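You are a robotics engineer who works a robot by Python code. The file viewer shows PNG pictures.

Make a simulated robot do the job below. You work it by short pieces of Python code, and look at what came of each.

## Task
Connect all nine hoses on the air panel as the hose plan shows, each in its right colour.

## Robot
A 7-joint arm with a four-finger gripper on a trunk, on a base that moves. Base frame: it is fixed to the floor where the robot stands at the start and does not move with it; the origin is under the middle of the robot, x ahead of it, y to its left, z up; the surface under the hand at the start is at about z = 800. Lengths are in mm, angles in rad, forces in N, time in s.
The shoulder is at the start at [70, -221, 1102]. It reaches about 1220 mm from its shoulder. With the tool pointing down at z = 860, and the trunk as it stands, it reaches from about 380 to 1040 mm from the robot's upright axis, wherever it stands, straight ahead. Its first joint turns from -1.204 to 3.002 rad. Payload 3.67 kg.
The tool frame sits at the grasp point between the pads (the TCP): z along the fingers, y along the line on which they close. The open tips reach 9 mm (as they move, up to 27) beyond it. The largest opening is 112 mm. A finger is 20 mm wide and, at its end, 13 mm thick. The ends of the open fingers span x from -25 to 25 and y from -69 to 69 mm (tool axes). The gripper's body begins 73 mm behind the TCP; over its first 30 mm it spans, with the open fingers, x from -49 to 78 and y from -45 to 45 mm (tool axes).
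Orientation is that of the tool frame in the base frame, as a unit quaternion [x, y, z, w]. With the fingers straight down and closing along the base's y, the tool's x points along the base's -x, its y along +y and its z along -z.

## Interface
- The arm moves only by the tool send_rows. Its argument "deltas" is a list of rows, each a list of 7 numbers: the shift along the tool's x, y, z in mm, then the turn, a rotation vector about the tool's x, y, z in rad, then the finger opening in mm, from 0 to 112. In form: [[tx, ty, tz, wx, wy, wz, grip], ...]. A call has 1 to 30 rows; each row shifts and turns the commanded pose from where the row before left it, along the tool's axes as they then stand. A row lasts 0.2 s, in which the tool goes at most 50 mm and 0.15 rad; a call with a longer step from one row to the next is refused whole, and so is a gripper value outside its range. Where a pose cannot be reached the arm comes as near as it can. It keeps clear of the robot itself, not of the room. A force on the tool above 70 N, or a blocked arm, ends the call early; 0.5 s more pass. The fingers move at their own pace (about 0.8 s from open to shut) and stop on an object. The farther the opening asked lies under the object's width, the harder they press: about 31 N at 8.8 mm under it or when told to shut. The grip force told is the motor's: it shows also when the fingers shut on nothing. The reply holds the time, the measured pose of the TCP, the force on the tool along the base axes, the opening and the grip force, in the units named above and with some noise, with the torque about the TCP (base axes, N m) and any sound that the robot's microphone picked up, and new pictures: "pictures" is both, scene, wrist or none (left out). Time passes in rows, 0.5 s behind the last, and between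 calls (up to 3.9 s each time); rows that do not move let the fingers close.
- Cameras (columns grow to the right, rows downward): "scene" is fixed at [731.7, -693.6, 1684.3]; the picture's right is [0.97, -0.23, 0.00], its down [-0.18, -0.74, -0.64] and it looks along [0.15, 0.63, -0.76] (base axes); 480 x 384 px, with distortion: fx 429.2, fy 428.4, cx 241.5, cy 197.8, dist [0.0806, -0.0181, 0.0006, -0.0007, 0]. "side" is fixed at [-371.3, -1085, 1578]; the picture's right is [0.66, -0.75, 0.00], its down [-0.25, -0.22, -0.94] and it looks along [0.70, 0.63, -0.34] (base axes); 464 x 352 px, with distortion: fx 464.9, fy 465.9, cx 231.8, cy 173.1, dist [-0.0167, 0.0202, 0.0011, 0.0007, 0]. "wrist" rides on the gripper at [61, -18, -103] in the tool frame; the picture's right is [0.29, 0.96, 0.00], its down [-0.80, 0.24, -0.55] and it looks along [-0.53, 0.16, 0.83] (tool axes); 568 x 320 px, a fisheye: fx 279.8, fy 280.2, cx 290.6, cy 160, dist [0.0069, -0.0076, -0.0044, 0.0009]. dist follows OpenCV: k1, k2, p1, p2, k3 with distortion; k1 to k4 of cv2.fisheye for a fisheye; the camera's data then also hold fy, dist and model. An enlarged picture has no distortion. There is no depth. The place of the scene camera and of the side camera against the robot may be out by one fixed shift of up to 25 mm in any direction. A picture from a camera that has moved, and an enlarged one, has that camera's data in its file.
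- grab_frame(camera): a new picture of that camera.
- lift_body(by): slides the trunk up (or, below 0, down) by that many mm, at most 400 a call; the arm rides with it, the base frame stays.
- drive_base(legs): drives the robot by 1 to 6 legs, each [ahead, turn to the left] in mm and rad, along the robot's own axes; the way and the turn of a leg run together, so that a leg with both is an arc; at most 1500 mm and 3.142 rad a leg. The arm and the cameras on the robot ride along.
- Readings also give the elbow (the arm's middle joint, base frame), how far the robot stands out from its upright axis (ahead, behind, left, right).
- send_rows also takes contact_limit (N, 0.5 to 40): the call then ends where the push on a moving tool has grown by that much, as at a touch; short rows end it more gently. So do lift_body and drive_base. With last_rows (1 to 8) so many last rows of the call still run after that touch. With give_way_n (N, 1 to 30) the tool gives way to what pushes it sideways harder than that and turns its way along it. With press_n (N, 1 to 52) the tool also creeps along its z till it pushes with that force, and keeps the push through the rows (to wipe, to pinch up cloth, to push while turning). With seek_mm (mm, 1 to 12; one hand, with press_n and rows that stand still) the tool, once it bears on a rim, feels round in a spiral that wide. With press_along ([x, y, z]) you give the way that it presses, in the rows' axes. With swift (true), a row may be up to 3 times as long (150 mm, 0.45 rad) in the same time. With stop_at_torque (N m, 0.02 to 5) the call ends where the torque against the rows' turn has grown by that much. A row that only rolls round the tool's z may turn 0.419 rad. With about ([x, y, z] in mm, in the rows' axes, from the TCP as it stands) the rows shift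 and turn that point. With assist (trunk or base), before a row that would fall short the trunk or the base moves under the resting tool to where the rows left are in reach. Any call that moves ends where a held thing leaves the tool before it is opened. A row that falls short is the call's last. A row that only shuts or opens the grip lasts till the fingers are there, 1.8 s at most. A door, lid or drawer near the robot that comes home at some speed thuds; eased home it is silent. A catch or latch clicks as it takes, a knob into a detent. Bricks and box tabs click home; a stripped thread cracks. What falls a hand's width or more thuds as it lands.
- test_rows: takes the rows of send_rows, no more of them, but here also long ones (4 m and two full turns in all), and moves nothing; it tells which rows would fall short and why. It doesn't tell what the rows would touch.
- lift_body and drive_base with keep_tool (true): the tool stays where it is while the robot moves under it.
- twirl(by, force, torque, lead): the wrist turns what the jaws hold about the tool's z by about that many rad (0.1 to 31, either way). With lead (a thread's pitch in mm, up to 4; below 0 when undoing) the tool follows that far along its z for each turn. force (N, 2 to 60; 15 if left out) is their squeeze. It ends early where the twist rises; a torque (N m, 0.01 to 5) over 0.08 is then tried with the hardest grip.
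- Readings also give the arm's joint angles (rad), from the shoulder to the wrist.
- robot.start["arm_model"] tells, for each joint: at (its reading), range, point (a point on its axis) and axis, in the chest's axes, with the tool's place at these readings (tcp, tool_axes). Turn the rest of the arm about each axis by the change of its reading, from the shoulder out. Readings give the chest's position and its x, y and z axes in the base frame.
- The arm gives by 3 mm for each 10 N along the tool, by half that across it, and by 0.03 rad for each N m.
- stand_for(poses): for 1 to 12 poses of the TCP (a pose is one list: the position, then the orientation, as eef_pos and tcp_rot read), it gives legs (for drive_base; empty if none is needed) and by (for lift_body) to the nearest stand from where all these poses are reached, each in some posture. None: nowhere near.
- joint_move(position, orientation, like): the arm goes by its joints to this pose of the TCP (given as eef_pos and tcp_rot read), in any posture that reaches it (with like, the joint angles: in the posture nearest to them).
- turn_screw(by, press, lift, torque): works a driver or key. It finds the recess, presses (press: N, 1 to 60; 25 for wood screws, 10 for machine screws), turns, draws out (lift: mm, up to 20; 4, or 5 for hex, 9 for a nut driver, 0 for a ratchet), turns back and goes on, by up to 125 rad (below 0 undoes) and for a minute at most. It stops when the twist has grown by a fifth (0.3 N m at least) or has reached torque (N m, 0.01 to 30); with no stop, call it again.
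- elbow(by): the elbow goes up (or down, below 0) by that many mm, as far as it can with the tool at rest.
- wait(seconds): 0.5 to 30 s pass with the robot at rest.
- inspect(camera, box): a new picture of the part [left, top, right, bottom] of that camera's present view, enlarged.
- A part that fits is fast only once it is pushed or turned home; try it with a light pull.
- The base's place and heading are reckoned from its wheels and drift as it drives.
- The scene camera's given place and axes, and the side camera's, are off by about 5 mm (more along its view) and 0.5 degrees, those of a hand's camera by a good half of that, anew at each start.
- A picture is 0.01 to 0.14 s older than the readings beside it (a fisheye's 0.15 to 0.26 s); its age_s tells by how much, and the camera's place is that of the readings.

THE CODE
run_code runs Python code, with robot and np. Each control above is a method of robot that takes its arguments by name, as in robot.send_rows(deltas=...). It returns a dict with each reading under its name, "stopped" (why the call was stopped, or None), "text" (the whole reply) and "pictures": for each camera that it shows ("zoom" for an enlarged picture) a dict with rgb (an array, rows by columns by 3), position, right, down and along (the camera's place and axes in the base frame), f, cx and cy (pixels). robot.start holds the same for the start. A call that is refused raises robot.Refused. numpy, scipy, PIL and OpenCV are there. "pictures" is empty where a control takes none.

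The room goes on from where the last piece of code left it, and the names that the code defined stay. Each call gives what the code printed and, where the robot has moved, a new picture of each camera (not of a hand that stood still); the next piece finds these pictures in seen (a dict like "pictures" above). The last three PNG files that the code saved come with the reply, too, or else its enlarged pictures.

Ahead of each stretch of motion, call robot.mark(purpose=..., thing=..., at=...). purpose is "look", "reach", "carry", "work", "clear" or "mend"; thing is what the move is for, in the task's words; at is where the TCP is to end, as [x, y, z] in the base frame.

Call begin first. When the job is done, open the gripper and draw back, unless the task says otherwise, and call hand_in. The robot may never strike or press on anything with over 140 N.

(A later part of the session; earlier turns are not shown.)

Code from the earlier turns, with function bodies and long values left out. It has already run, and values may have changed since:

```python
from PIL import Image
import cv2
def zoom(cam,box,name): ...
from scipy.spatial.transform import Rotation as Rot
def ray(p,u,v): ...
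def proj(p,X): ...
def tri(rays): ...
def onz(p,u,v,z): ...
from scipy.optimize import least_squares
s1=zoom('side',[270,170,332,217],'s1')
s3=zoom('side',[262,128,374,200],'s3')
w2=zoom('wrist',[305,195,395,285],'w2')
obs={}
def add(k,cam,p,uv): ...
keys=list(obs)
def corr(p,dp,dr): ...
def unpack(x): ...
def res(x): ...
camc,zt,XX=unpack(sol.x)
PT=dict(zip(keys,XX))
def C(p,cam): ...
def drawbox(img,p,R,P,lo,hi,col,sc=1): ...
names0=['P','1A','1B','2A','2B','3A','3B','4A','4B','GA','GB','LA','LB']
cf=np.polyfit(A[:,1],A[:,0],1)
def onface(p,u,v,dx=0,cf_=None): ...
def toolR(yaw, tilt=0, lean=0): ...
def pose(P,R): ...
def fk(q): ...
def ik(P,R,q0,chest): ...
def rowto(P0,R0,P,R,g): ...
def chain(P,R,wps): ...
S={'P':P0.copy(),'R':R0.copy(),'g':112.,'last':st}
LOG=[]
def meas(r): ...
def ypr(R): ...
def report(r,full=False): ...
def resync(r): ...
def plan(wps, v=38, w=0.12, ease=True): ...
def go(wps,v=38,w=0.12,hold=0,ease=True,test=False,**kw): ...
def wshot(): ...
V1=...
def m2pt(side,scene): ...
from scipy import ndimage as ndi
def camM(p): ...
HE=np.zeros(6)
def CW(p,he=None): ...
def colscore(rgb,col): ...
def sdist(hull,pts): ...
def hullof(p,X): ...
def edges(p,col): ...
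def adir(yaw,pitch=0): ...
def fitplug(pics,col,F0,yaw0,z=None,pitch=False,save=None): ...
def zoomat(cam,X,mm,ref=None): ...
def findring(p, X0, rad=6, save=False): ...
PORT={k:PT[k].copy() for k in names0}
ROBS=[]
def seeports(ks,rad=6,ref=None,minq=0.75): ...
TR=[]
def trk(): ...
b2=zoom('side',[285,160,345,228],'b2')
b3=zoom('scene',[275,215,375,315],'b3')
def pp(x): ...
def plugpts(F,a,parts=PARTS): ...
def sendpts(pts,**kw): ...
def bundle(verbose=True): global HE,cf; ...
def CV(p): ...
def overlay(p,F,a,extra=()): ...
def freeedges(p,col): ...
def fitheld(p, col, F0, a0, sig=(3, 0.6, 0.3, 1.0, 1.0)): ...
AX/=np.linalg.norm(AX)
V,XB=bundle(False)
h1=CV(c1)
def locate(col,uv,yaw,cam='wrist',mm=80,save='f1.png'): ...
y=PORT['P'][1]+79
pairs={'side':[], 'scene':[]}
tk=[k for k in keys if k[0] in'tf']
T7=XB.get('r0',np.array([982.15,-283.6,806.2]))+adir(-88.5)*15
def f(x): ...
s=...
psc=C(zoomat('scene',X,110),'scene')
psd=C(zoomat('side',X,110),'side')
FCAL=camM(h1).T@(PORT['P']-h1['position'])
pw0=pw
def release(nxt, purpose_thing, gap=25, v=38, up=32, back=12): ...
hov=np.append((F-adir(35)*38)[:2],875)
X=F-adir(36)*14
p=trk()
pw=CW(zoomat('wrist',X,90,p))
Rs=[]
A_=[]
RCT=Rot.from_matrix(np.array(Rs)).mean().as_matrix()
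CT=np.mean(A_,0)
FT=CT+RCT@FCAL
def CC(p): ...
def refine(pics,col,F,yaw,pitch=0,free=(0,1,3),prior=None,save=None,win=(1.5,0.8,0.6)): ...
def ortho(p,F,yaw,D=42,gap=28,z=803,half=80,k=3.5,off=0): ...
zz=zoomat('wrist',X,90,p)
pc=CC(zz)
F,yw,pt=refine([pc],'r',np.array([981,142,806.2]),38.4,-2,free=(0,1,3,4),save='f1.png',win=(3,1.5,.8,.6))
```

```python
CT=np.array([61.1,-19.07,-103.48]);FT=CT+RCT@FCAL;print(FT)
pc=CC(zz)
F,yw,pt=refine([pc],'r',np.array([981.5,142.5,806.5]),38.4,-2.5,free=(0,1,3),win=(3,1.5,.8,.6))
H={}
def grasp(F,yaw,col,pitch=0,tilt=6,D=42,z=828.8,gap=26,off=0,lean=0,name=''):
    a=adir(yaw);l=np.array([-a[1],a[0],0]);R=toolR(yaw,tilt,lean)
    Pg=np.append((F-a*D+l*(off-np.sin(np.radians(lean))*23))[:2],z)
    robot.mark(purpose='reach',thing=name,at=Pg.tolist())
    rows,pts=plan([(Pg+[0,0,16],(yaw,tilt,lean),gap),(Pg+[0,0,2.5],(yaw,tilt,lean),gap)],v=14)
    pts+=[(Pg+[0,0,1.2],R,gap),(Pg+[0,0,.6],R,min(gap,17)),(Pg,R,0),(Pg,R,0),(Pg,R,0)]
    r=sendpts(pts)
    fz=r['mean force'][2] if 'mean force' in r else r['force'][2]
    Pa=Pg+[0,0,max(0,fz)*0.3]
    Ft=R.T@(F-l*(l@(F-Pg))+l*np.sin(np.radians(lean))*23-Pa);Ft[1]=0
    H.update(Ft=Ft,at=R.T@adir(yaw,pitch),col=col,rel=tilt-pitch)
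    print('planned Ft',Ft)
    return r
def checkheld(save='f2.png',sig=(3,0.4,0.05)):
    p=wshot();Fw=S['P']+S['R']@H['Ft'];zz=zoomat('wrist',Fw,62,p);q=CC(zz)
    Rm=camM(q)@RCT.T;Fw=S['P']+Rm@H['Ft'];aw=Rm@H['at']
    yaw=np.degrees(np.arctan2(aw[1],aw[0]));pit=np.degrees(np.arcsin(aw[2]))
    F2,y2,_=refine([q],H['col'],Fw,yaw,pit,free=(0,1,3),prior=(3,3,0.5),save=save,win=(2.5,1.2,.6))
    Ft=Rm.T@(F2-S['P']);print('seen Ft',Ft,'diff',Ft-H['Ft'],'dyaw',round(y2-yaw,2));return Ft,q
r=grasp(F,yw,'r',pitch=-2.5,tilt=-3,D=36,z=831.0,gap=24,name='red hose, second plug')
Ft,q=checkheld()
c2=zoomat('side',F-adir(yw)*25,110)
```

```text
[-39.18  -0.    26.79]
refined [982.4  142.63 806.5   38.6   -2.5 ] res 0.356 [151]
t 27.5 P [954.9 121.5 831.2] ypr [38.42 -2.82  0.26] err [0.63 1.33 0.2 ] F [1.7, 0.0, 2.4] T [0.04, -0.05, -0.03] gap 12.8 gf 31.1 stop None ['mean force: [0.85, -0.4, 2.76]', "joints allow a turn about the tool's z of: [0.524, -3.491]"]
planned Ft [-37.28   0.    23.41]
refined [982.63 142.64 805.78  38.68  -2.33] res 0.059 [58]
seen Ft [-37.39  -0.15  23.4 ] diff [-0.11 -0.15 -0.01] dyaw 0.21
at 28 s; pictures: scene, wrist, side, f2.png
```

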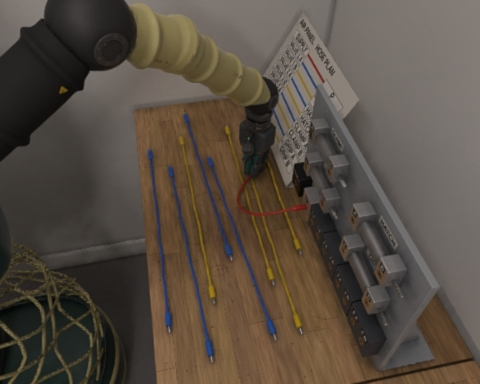

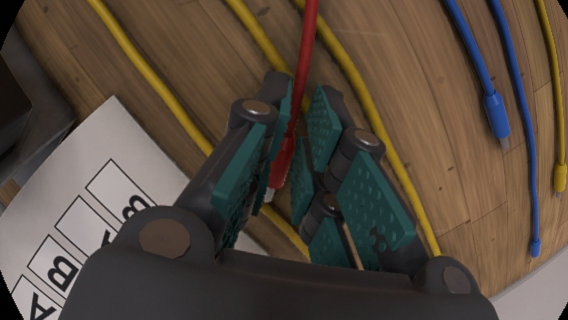

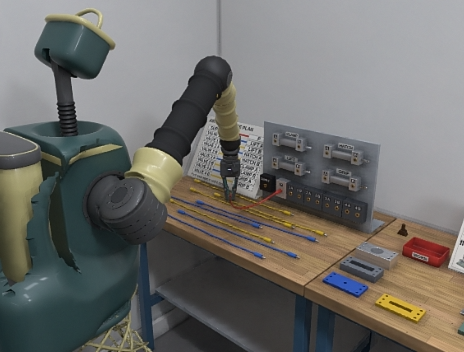

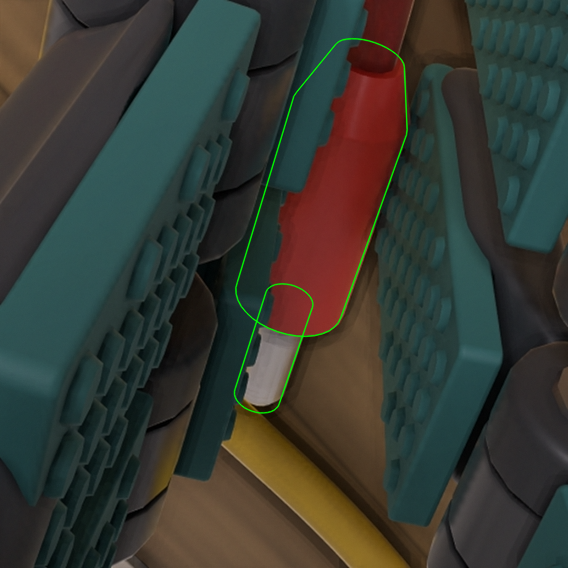

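```python
H['Ft']=np.array([Ft[0],0,Ft[2]])
OFF=np.array([-0.8,-1.3,0]);YAWP=-1.1
def insR(roll=0): return toolR(YAWP,H['rel'],roll)
def flush(k,roll=0): return PORT[k]+OFF-insR(roll)@H['Ft']
def lookport(k,roll=0,save='f2.png',mm=75):
    # where the port is, seen with the held plug in one picture
    p=wshot();Fw=S['P']+S['R']@H['Ft'];zz=zoomat('wrist',(Fw+PORT[k])/2-AX*8,mm,p);q=CC(zz)
    Rm=camM(q)@RCT.T;Fw=S['P']+Rm@H['Ft'];aw=Rm@H['at']
    yaw=np.degrees(np.arctan2(aw[1],aw[0]));pit=np.degrees(np.arcsin(aw[2]))
    try: F2,y2,_=refine([q],H['col'],Fw,yaw,pit,free=(0,1,3),prior=(3,3,0.5),win=(2.5,1.2,.6))
    except Exception as e: print(e);F2,y2=Fw,yaw
    Ft=Rm.T@(F2-S['P']);print('seen Ft',Ft,'diff',Ft-H['Ft'],'dyaw',round(y2-yaw,2))
    X,qq=ringfit(q,PORT[k]+OFF);print('port',k,X,'vs map+OFF',X-PORT[k]-OFF,qq)
    im=overlay(q,F2,adir(y2,pit),[X]);th=np.linspace(0,2*np.pi,40)
    for rr in(3.6,7.3): cv2.polylines(im,[np.round(proj(q,X+rr*np.stack([np.cos(th)*cf[0],np.cos(th),np.sin(th)],1))*8).astype(np.int32)],True,(0,255,255),1,cv2.LINE_AA,3)
    zs=zoomat('scene',(Fw+PORT[k])/2-AX*15,85);ims=np.clip(zs['rgb']*1.6,0,255).astype(np.uint8)
    Image.fromarray(np.hstack([im,cv2.resize(ims,(int(ims.shape[1]*im.shape[0]/ims.shape[0]),im.shape[0]))])).save(save)
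    return Ft,X
def ringfit(p,X0,rad=4):
    # the ring's inner edge and outer edge, with the parts under the fingers left out
    k=0.1;n=int((rad+9)/k);g=np.arange(-n,n+1)*k
    Y,Z=np.meshgrid(g,g);pts=np.stack([X0[0]+Y.ravel()*cf[0],X0[1]+Y.ravel(),X0[2]+Z.ravel()],1)
    uv=proj(p,pts).astype(np.float32).reshape(2*n+1,2*n+1,2)
    im=cv2.GaussianBlur(cv2.remap(p['rgb'],uv[...,0],uv[...,1],cv2.INTER_LINEAR).astype(np.float32),(0,0),1)+3
    sc=np.clip((im[...,0]-im[...,2])/im.sum(2),0.12,0.36).astype(np.float32)
    ok=1-cv2.dilate(((im[...,1]-im[...,0])/im.sum(2)>0.05).astype(np.uint8),np.ones((7,7),np.uint8))
    m=85;gg=np.arange(-m,m+1)*k;rr=np.hypot(*np.meshgrid(gg,gg));T=cv2.GaussianBlur(((rr>4.0)&(rr<7.2)).astype(np.float32),(0,0),2);T-=T.mean()
    c=cv2.matchTemplate(((sc-0.24)*ok).astype(np.float32),T,cv2.TM_CCORR);_,q,_,(i,j)=cv2.minMaxLoc(c)
    y,z=(i+m-n)*k,(j+m-n)*k
    return np.array([X0[0]+y*cf[0],X0[1]+y,X0[2]+z]),round(q/(0.12*abs(T).sum()),2)
Pf=flush('S');pre=Pf-AX*25;ai=(YAWP,H['rel'],0);print(pre)
robot.mark(purpose='carry',thing='red hose, plug to SUPPLY',at=pre.tolist())
r=go([(S['P']+[-4,-4,22],(36,-2,0),0),((935,45,892),(12,-0.5,0),0),(pre-AX*12,ai,0),(pre,ai,0)],v=28,test=True)
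Ft,X=lookport('S')
```

```text
[962.89  -3.78 898.36]
t 29.8 P [963.6  -3.7 897.6] ypr [-1.15 -0.69  0.11] err [ 0.71  0.08 -0.76] F [-0.1, -0.3, 0.6] T [0.01, 0.02, 0.0] gap 12.8 gf 30.8 stop None ["joints allow a turn about the tool's z of: [0.698, -4.014]"]
refined [1000.04   -4.99  874.58   -1.22   -0.09] res 0.048 [24]
seen Ft [-37.41  -0.48  23.4 ] diff [-0.02 -0.48 -0.  ] dyaw -0.05
port S [1025.08   -3.95  876.53] vs map+OFF [0.02 1.   1.9 ] 0.51
at 30 s; pictures: scene, wrist, side, f2.png
```

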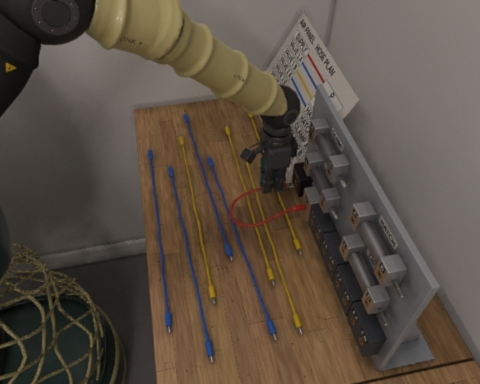

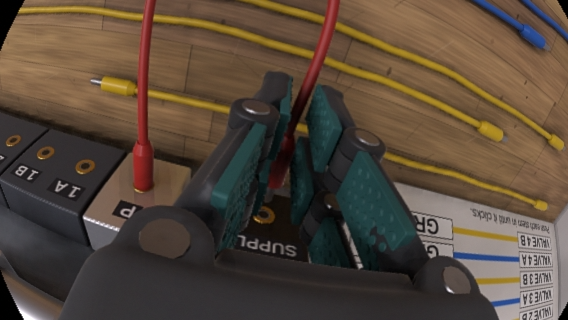

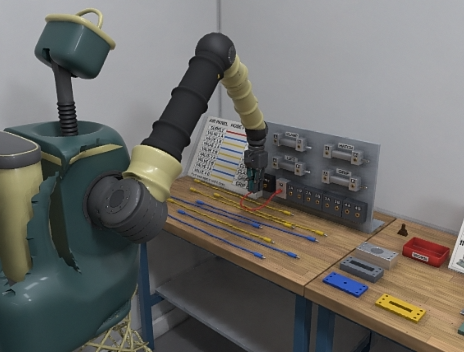

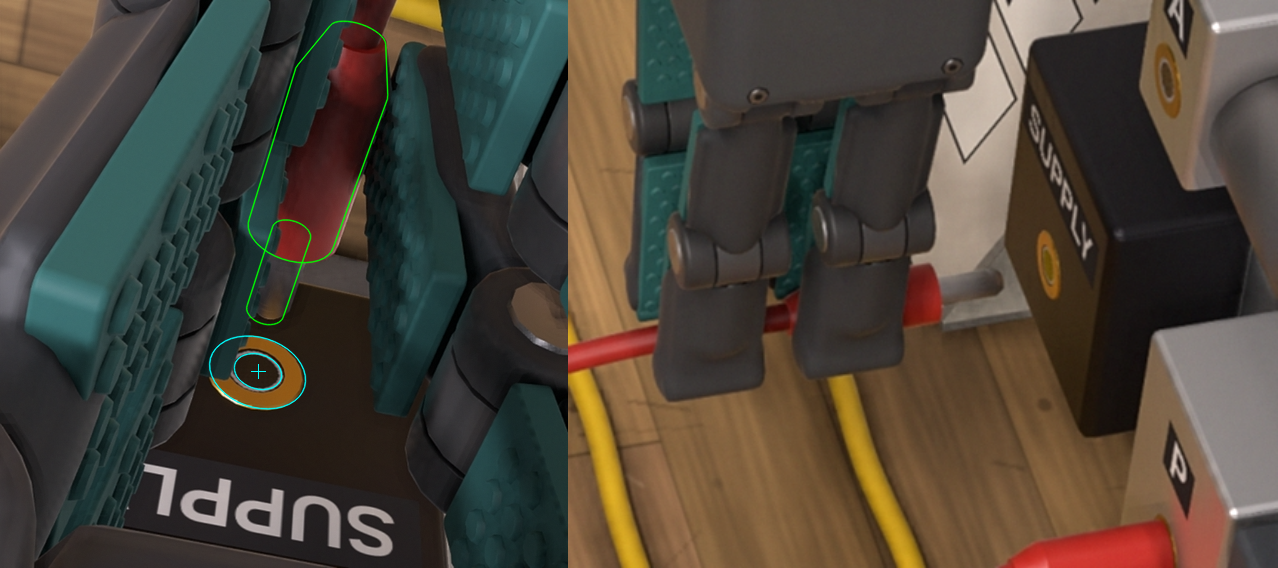

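```python
def others(ks):
    p=wshot();out=[]
    for k in ks:
        q=CC(zoomat('wrist',PORT[k],45,p));X,qq=ringfit(q,PORT[k]+OFF);print(k,X-PORT[k]-OFF,qq);out.append(X-PORT[k]-OFF)
    return np.array(out)
others(['1A','1B','2A'])
p=trk()
seeports(['1A','1B','2A'],rad=4,minq=0.7)
zz=zoomat('wrist',PORT['S'],45,p);X,qq=ringfit(CW(zz),PORT['S']);ROBS.append(('S',{a:b for a,b in zz.items() if a!='rgb'},proj(CW(zz),X)[0]))
z_=V1[1];X,qq=ringfit(CV(z_),PORT['S']);print(X,qq);ROBS.append(('S',{a:b for a,b in z_.items() if a!='rgb'},proj(CV(z_),X)[0]))
z_=TR[5];print(PORT['S'])
HE_keep=HE.copy();PORT_keep={k:v.copy() for k,v in PORT.items()};cf_keep=cf.copy()
V,XB=bundle(True)
HE=HE_keep;PORT_new=PORT;PORT=PORT_keep;cf=cf_keep
Image.fromarray(zz['rgb']).save('m1.png')
```

```text
1A [0.02 1.   2.  ] 0.86
1B [0.02 1.3  2.  ] 0.85
2A [0.03 1.5  2.  ] 0.81
cam in cmd frame [ 60.4  -19.67 -99.91] rot [0.03 0.17 0.01]
1A [1023.48 -131.77  873.13] [-0.04 -2.1  -1.5 ] 0.88
1B [1022.73 -171.77  873.22] [-0.04 -2.2  -1.4 ] 0.88
2A [1021.95 -214.02  873.23] [-0.05 -2.5  -1.4 ] 0.85
[1025.92   -0.55  872.13] 0.18
[1025.86   -3.65  874.63]
1A [1023.53 -130.06  874.5 ] [0.6  0.62 0.59]
1B [1022.84 -169.71  874.53] [0.57 0.58 0.59]
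2A [1022.15 -211.66  874.55] [0.58 0.62 0.59]
2B [1021.49 -251.73  874.53] [0.61 0.63 0.59]
3A [1020.79 -293.81  874.54] [0.65 0.66 0.59]
3B [1020.15 -333.74  874.52] [0.73 0.68 0.59]
4A [1019.45 -375.75  874.51] [0.81 0.71 0.59]
4B [1018.78 -415.92  874.5 ] [0.9  0.76 0.59]
CB [1023.02 -157.61 1069.34] [0.59 0.97 0.76]
GB [1019.27 -387.62  974.49] [0.84 0.72 0.73]
LA [1024.79  -48.64  974.62] [0.72 0.94 0.74]
LB [1023.01 -157.83  974.56] [0.59 0.8  0.72]
P [1024.3   -83.34  874.58] [0.66 0.68 0.59]
S [1025.4    -3.4   874.47] [0.81 0.73 0.6 ]
r0 [ 982.74 -283.91  806.2 ] [0.6  0.58 0.3 ]
cost 21.439596776132817 HE [ 0.65 -0.34 -1.36] [-0.08  0.01 -0.14] sd [0.47 0.73 0.59] [0.14 0.1  0.14] plane [  16.3 1022. ] [3.05 0.58]
at 30 s; pictures: m1.png
```

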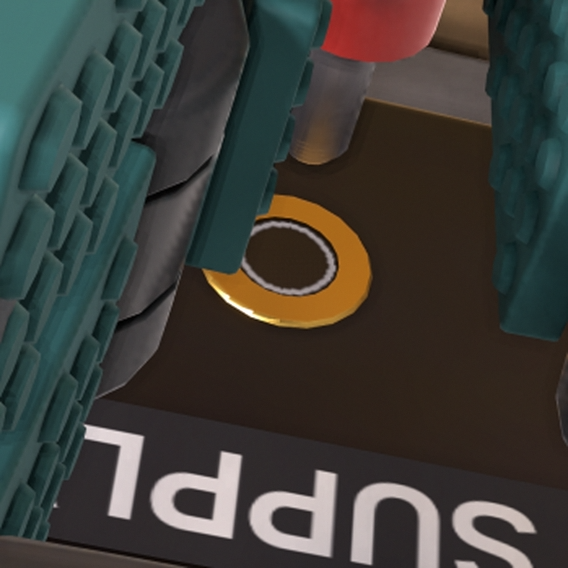

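```python
PORT=PORT_new;cf=np.array([0.017,1022.0+220*0.017]);AX=np.array([1,-cf[0],0]);AX/=np.linalg.norm(AX);YAWP=-1.0
for k,src in(('CA','LA'),('HB','GB')): PORT[k]=PORT[src]+[0,0,95]
PORT['GA']=PORT['GB']+np.array([0,110,0]);PORT['HA']=PORT['GA']+[0,0,95]
for k in PORT: PORT[k][0]=np.polyval(cf,PORT[k][1])
INS=[]
def insert(k,X,name,roll=0,dmax=5.5,lim=30):
    R=insR(roll);Pf=X-R@H['Ft'];d0=(S['P']-Pf)@AX;lat=S['P']-Pf-AX*d0
    robot.mark(purpose='work',thing=name,at=Pf.tolist())
    ds=[d0+3,d0+7,-14,-11,-8,-5,-2.5,0,2,4,dmax,dmax,2,-2.5,-2.5,-2.5]
    pts=[(Pf+AX*d+lat*w,R,0) for d,w in zip(ds,[.45,.1]+[0]*30)]
    r=sendpts(pts,contact_limit=lim);H['Pf']=Pf
    INS.append((k,X.copy(),Pf,r.get('mean force'),r['eef_pos']))
    p=wshot();zz=zoomat('wrist',X-AX*10,60,p);zs=zoomat('scene',X-AX*20,85);ims=np.clip(zs['rgb']*1.6,0,255).astype(np.uint8);im=zz['rgb']
    Image.fromarray(np.hstack([im,cv2.resize(ims,(int(ims.shape[1]*im.shape[0]/ims.shape[0]),im.shape[0]))])).save('f2.png')
    return r
r=insert('S',np.array([1025.5,-3.8,876.1]),'red hose, push stem into SUPPLY')
```

```text
t 33.1 P [989.6  -2.2 898.4] ypr [-1.26 -0.23  0.11] err [ 3.78  0.91 -1.43] F [8.7, -1.2, -1.6] T [-0.02, -0.12, -0.07] gap 12.8 gf 31.2 stop None ['mean force: [9.42, -1.08, -2.19]', "joints allow a turn about the tool's z of: [0.698, -4.014]", 'heard: snap']
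at 33 s; pictures: scene, wrist, side, f2.png
```

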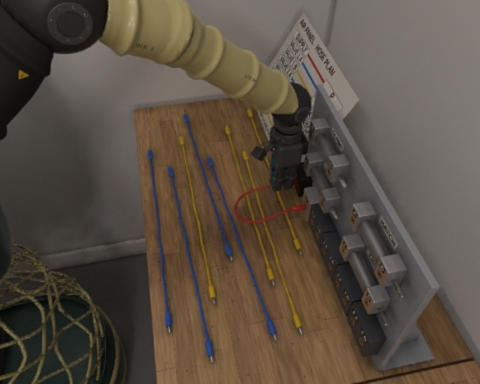

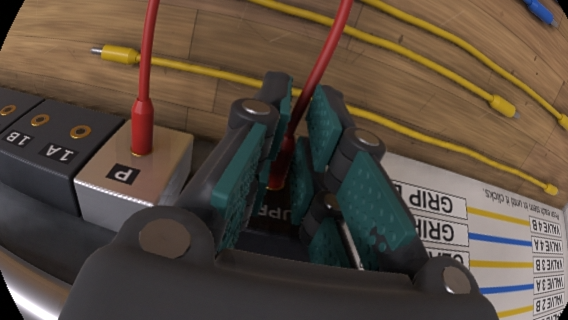

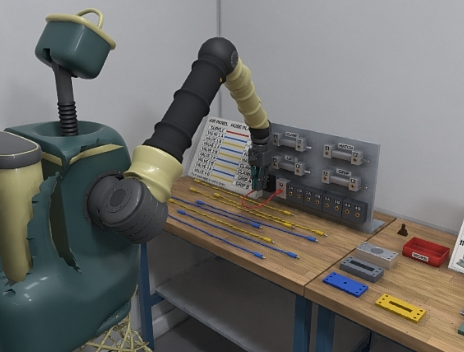

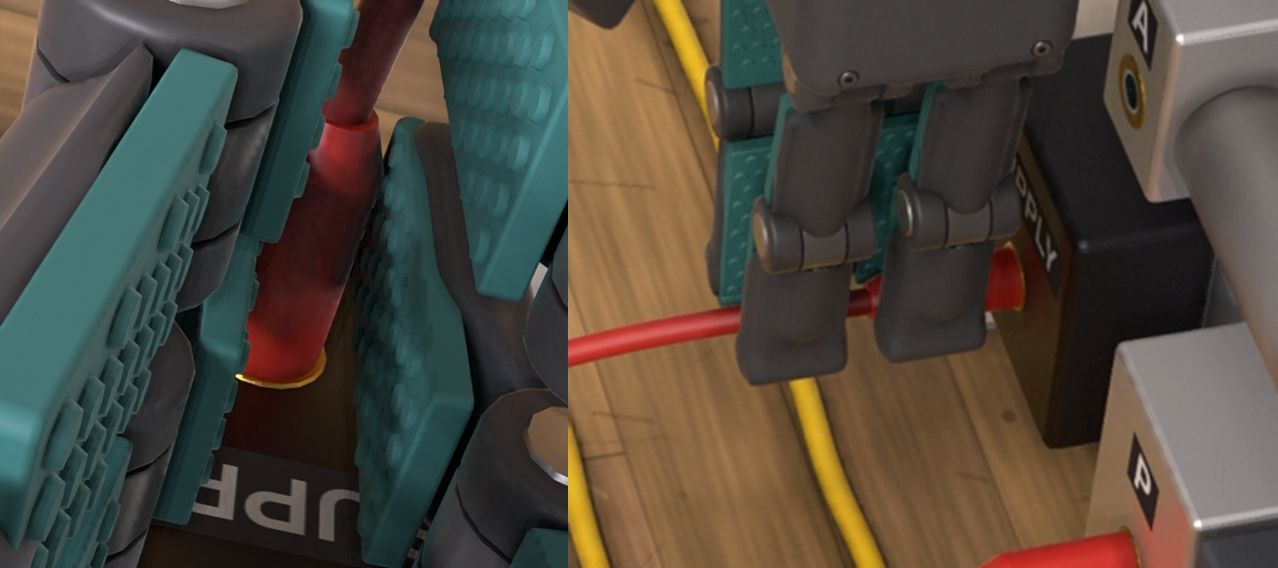

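```python
OFF=np.array([0.2,-0.7,0.4])
def locate(col,uv,yaw,mm=80,save='f1.png',pitch=0,z=806.4):
    p=wshot()
    X=onz(CC(p),*uv,z) if len(uv)==2 else np.array(uv,float)-adir(yaw)*14
    q=CC(zoomat('wrist',X,mm,p))
    F,yw,_,e,n=fitplug([q],col,X+adir(yaw)*14,yaw,z=z)
    F,yw,_=refine([q],col,F,yw,pitch,free=(0,1,3),save=save);return F,yw
F,yw=locate('y',(119,55),-88)
cP,cR=TR[1][0]+[1.1,0.3,0],TR[1][1]
ims=[]
for p,cam in((b2,'side'),(b3,'scene')):
    img=np.clip(cv2.resize(p['rgb'],None,fx=2,fy=2,interpolation=cv2.INTER_CUBIC)*1.7,0,255).astype(np.uint8);q=C(p,cam)
    drawbox(img,q,cR,cP,(-49,-16,-117),(-28,16,-82),(255,0,0),2)
    drawbox(img,q,cR,cP,(-28,-40,-138),(28,40,-76),(0,255,0),2)
    ims.append(img[:700])
Image.fromarray(np.hstack(ims)).save('m1.png')
# LIFT rod end, from the side camera and the first wrist picture
print('rod end',tri([ray(C(s1,'side'),300,19),ray(CW(w2),97,293)]))
zs=zoomat('scene',PORT['LB']+[10,-20,0],90);zd=zoomat('side',PORT['LB']+[10,-20,0],90)
ims=[]
for p,cam in((zd,'side'),(zs,'scene')):
    img=np.clip(p['rgb']*1.7,0,255).astype(np.uint8);q=C(p,cam)
    drawbox(img,q,np.eye(3),PORT['LB'],(0.5,-15,-17),(32,15,28),(255,0,0))
    drawbox(img,q,np.eye(3),PORT['LB'],(12,-43,-4),(20,-15,4),(0,255,0))
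    ims.append(img[:340])
Image.fromarray(np.hstack(ims)).save('m2.png')
```

```text
refined [ 989.81 -156.53  806.4   -91.84    0.  ] res 0.33 [187]
rod end (array([1034.85, -205.42,  976.95]), array([0.43, 0.43]))
at 33 s; pictures: f1.png, m1.png, m2.png
```

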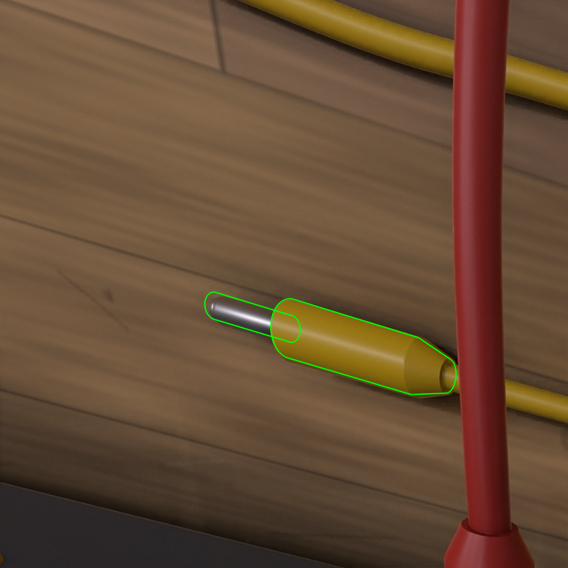

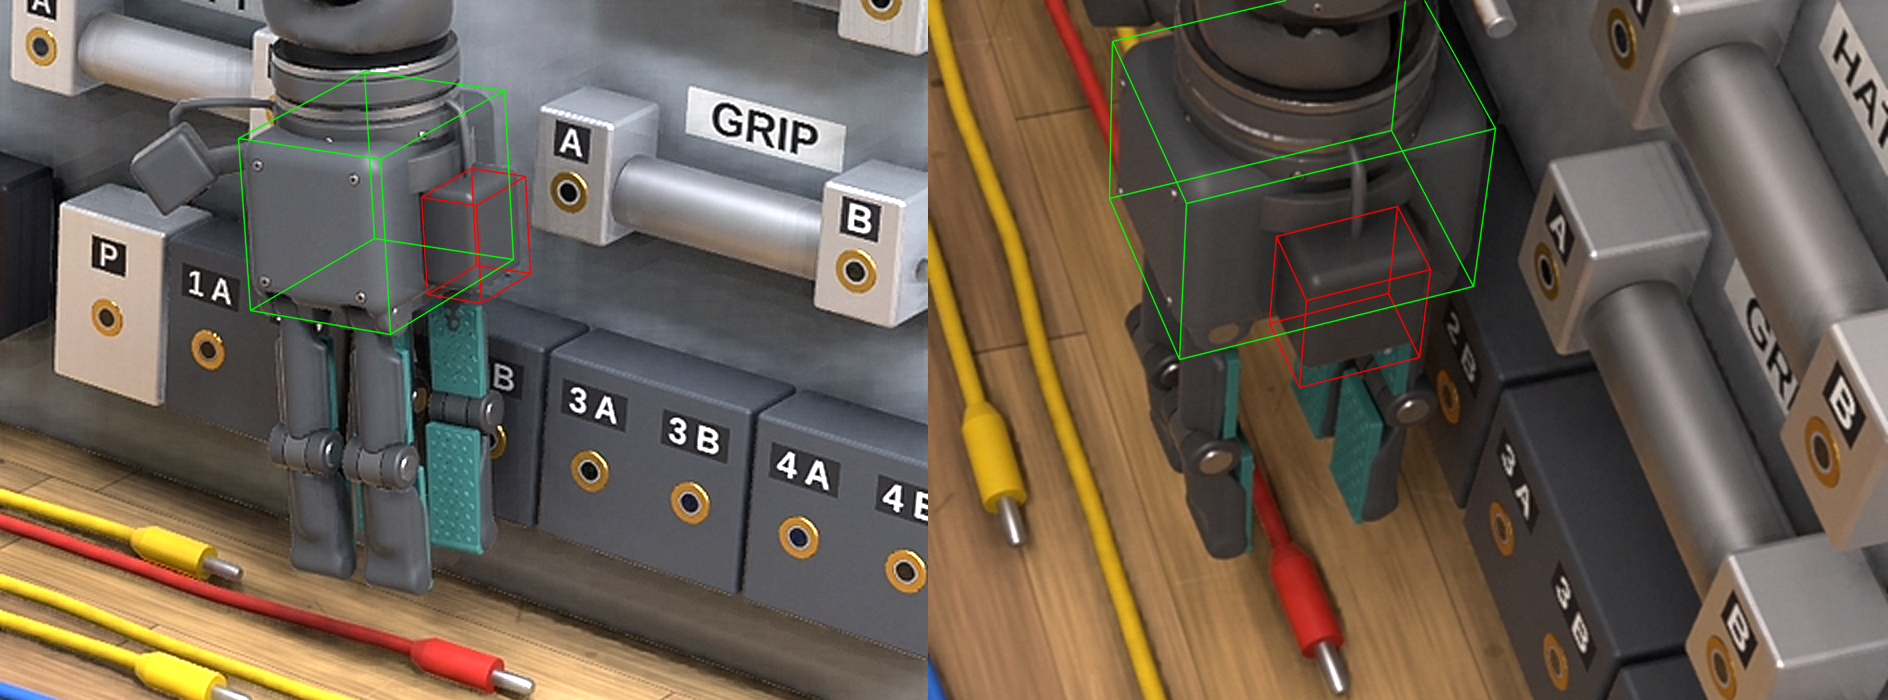

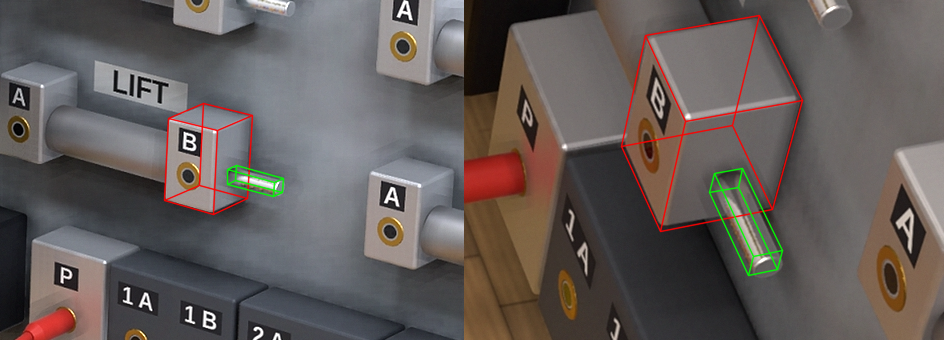

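```python
PARTS=((0,6.4),(-25,6.4),(-32,3.8));plugpts.__defaults__=(PARTS,)
r=release([((950,-65,936),(-45,3,1),30),((968,-123,912),(-86,4,2),34),((978,-124,866),(-90,4,2),34)],'red hose at SUPPLY, on to a yellow plug',v=32)
F,yw=locate('y',F,-90)
Image.fromarray(ortho(CC(zoomat('wrist',F-adir(yw)*25,170,wshot())),F,yw,D=33,gap=34,off=-8)).save('m1.png')
```

```text
t 37.7 P [ 977.1 -123.7  863.8] ypr [-90.17   4.05   2.11] err [-0.9  0.3 -2.2] F [0.3, -1.0, -1.1] T [-0.03, 0.03, 0.02] gap 33.6 gf 0.1 stop None ["joints allow a turn about the tool's z of: [0.349, -5.411]"]
refined [ 992.44 -157.19  806.4   -90.65    0.  ] res 0.097 [177]
at 38 s; pictures: scene, wrist, side, f1.png, m1.png
```

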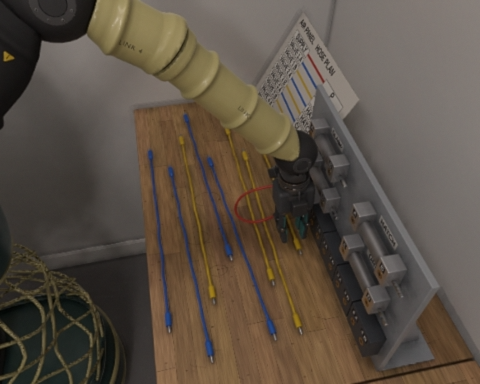

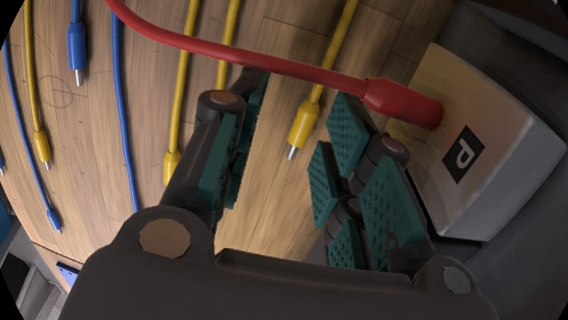

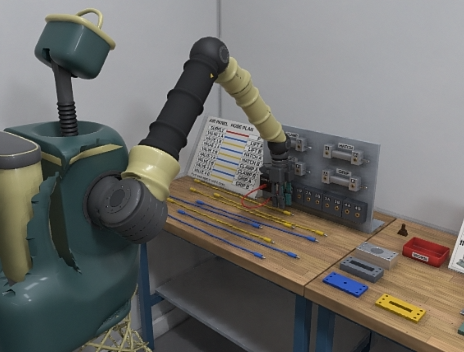

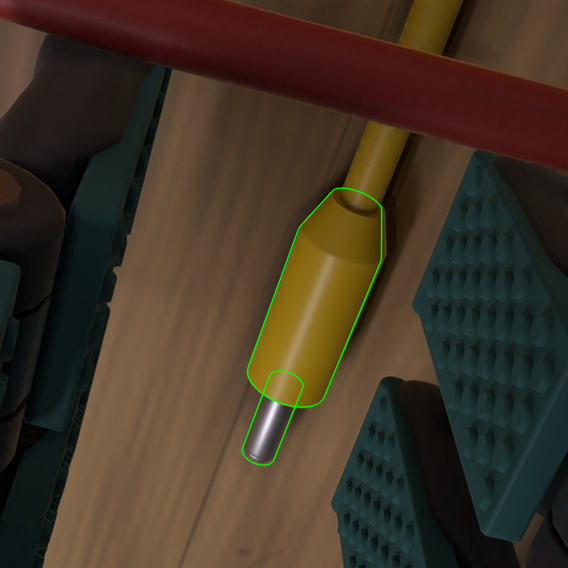

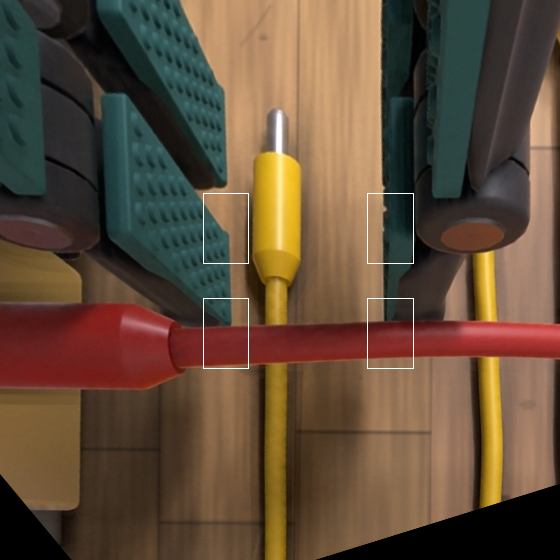

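```python
r=grasp(F,yw,'y',tilt=4,D=33.5,z=828.5,gap=34,off=-8,lean=2,name='yellow hose for valve 1B, first plug')
Ft,q=checkheld()
```

```text
t 40.4 P [ 983.5 -122.1  829.3] ypr [-90.5    3.96   1.88] err [-0.52  1.49  0.8 ] F [0.1, 0.2, 2.8] T [0.02, 0.0, -0.02] gap 12.8 gf 30.4 stop None ['mean force: [-0.44, 0.49, 3.06]', "joints allow a turn about the tool's z of: [0.524, -5.411]"]
planned Ft [-31.81   0.    25.31]
refined [ 984.11 -155.87  805.43  -90.65   -0.08] res 0.037 [37]
seen Ft [-30.63  -0.37  25.22] diff [ 1.18 -0.37 -0.09] dyaw -0.11
at 40 s; pictures: scene, wrist, side, f2.png
```

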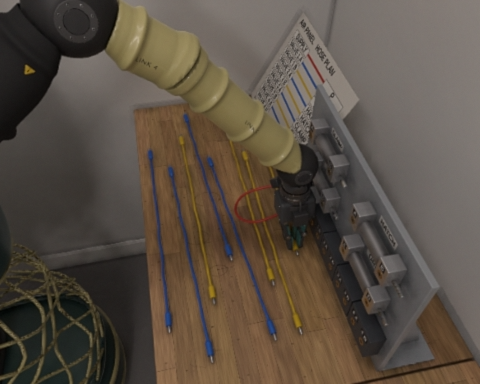

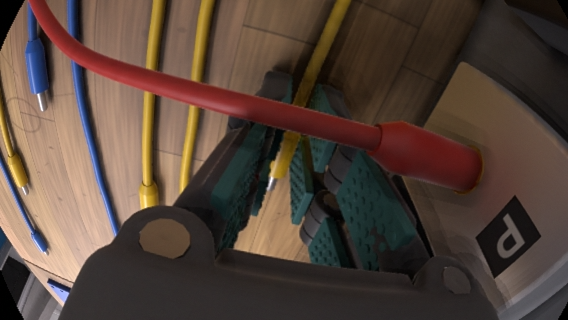

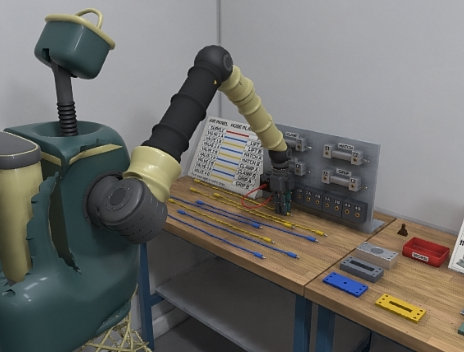

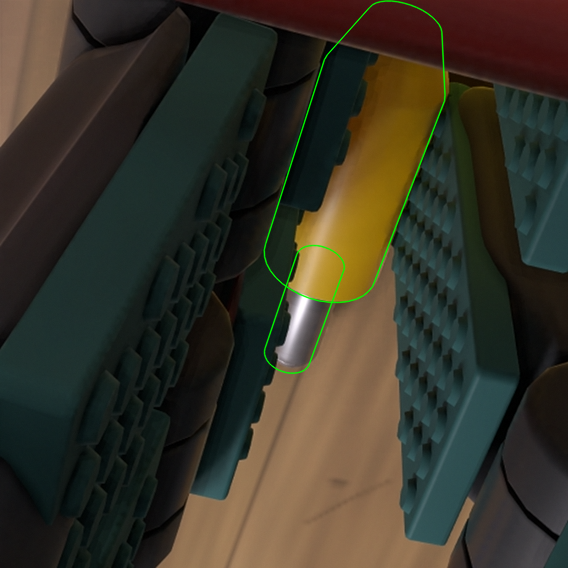

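```python
def carry(k,via,name,roll=0,v=30,pre_d=25):
    Pf=flush(k,roll);pre=Pf-AX*pre_d;ai=(YAWP,H['rel'],roll)
    robot.mark(purpose='carry',thing=name,at=pre.tolist())
    return go([(P,a,0) for P,a in via]+[(pre-AX*12,ai,0),(pre,ai,0)],v=v,test=True)
H['Ft']=np.array([Ft[0],0,25.3])
r=carry('1B',[((974,-140,848),(-86,4,3)),((945,-180,884),(-45,4,8))],'yellow hose, plug to valve 1B',roll=12.5)
Ft,X=lookport('1B');others(['1A','2A','2B']);
```

```text
t 44.3 P [ 963.8 -173.6  896.5] ypr [-1.05  4.04 12.79] err [-1.85  0.82 -0.98] F [-0.2, 0.8, 0.2] T [-0.02, -0.02, -0.06] gap 12.8 gf 30.6 stop None ["joints allow a turn about the tool's z of: [3.491, -3.84]"]
refined [ 997.88 -170.3   874.96   -1.27    0.02] res 0.042 [21]
seen Ft [-30.45  -0.36  25.2 ] diff [ 0.18 -0.36 -0.1 ] dyaw -0.18
port 1B [1023.03 -171.81  876.63] vs map+OFF [-0.02 -1.4   1.7 ] 0.53
1A [-0.02 -1.3  -3.1 ] 0.04
2A [0.08 4.5  1.3 ] 0.01
2B [-0.02 -1.    1.3 ] 0.86
at 44 s; pictures: scene, wrist, side, f2.png
```

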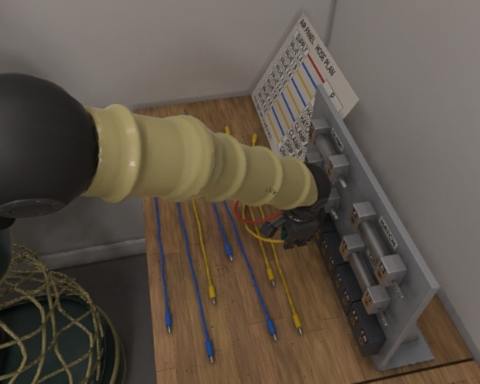

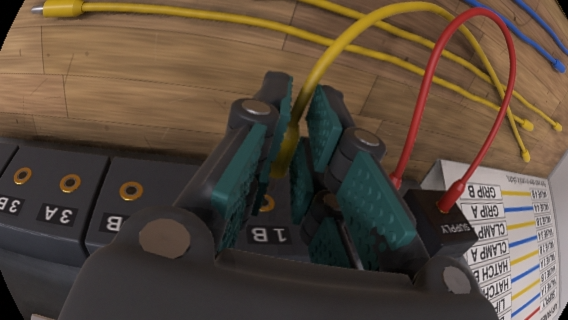

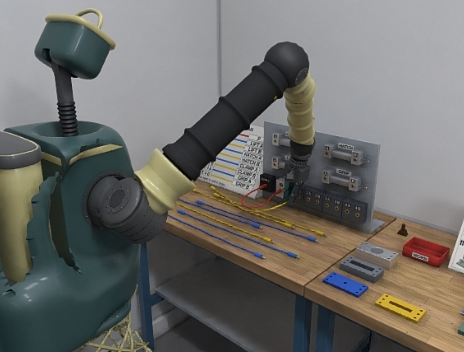

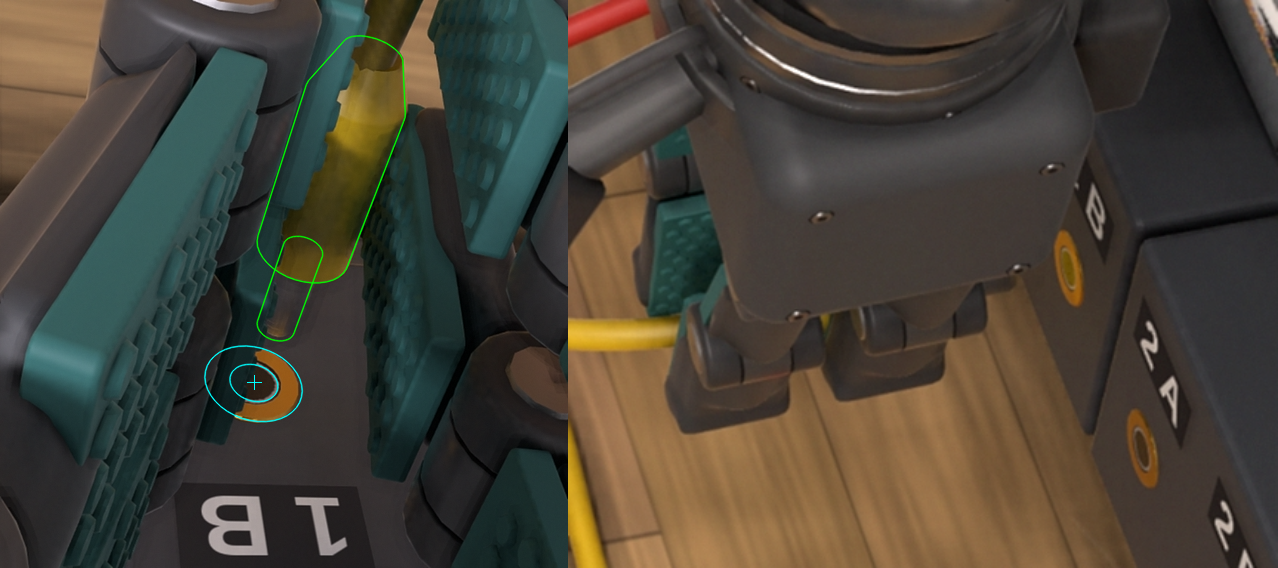

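```python
USED={'P','S'}
def solveport(k,Xk=None):
    p=wshot();pc=CC(p);ob=[]
    for j in PORT:
        if j in USED: continue
        u,v=proj(pc,PORT[j]+OFF)[0]
        if not(12<u<556 and 10<v<300) or (PORT[j]-pc['position'])@pc['along']<20: continue
        try: q=CC(zoomat('wrist',PORT[j],45,p))
        except Exception: continue
        X,qq=ringfit(q,PORT[j]+OFF)
        if qq>(0.4 if j==k else 0.7): ob.append((j,X,qq))
    o=pc['position']
    def f(x):
        R=Rot.from_rotvec(x[3:]).as_matrix();r=[(x[:3]-OFF)/np.array([1.0,1.2,1.0]),x[3:]/0.002]
        for j,X,qq in ob:
            d=(X-o)/np.linalg.norm(X-o);r.append(np.cross(R@(PORT[j]+x[:3]-PORT[k])+PORT[k]-o,d)/(0.15 if j==k else 0.3))
        return np.concatenate(r)
    s=least_squares(f,np.concatenate([OFF,np.zeros(3)]),x_scale=[1,1,1,.002,.002,.002])
    print('ports',[(j,qq) for j,X,qq in ob],'offset',s.x[:3],'cost',round(s.cost,1));return PORT[k]+s.x[:3]
X=solveport('1B')
```

```text
ports [('1B', np.float32(0.53)), ('2B', np.float32(0.86)), ('3A', np.float32(0.84)), ('3B', np.float32(0.86))] offset [ 1.04 -1.78  1.28] cost 2.2
at 44 s; pictures: 215_zoom.png, 216_zoom.png, 217_zoom.png
```

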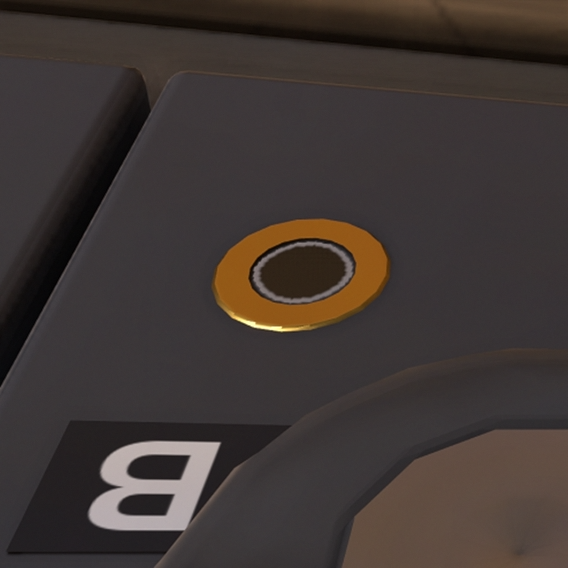

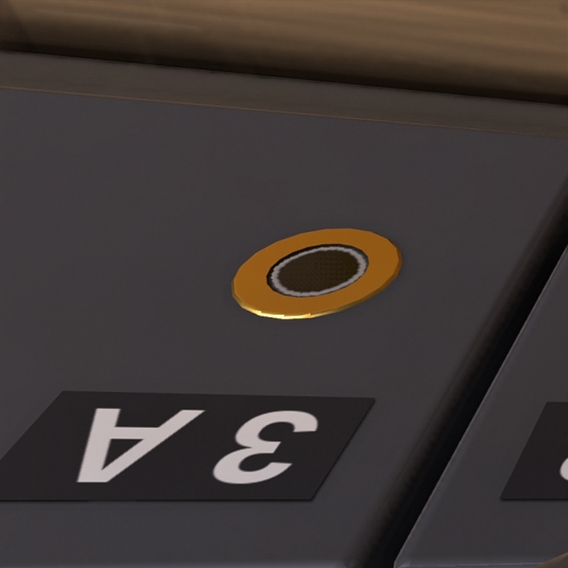

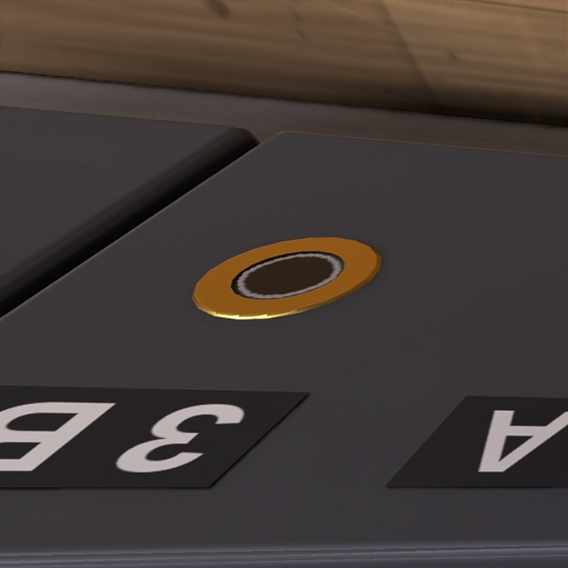

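```python
r=insert('1B',X+[0,0.2,-0.2],'yellow hose, push stem into valve 1B',roll=12.5);USED.add('1B')
def overview(save='m1.png',box=(120,80,380,384)):
    z=robot.inspect(camera='scene',box=list(box))['pictures']['zoom'];z2=robot.inspect(camera='side',box=[165,140,385,285])['pictures']['zoom']
    a=cv2.resize(z['rgb'],None,fx=1.8,fy=1.8,interpolation=cv2.INTER_CUBIC);b=cv2.resize(z2['rgb'],(int(z2['rgb'].shape[1]*a.shape[0]/z2['rgb'].shape[0]),a.shape[0]),interpolation=cv2.INTER_CUBIC)
    Image.fromarray(np.clip(np.hstack([a,b])*1.4,0,255).astype(np.uint8)).save(save)
overview()
```

```text
t 47.6 P [ 990.5 -174.5  896.9] ypr [-1.14  4.26 12.68] err [ 1.51  1.19 -1.26] F [8.1, -0.6, -2.4] T [-0.03, -0.04, -0.06] gap 12.8 gf 31.0 stop None ['mean force: [6.22, -0.03, -2.23]', "joints allow a turn about the tool's z of: [3.491, -3.84]", 'heard: snap']
at 48 s; pictures: scene, wrist, side, f2.png, m1.png
```

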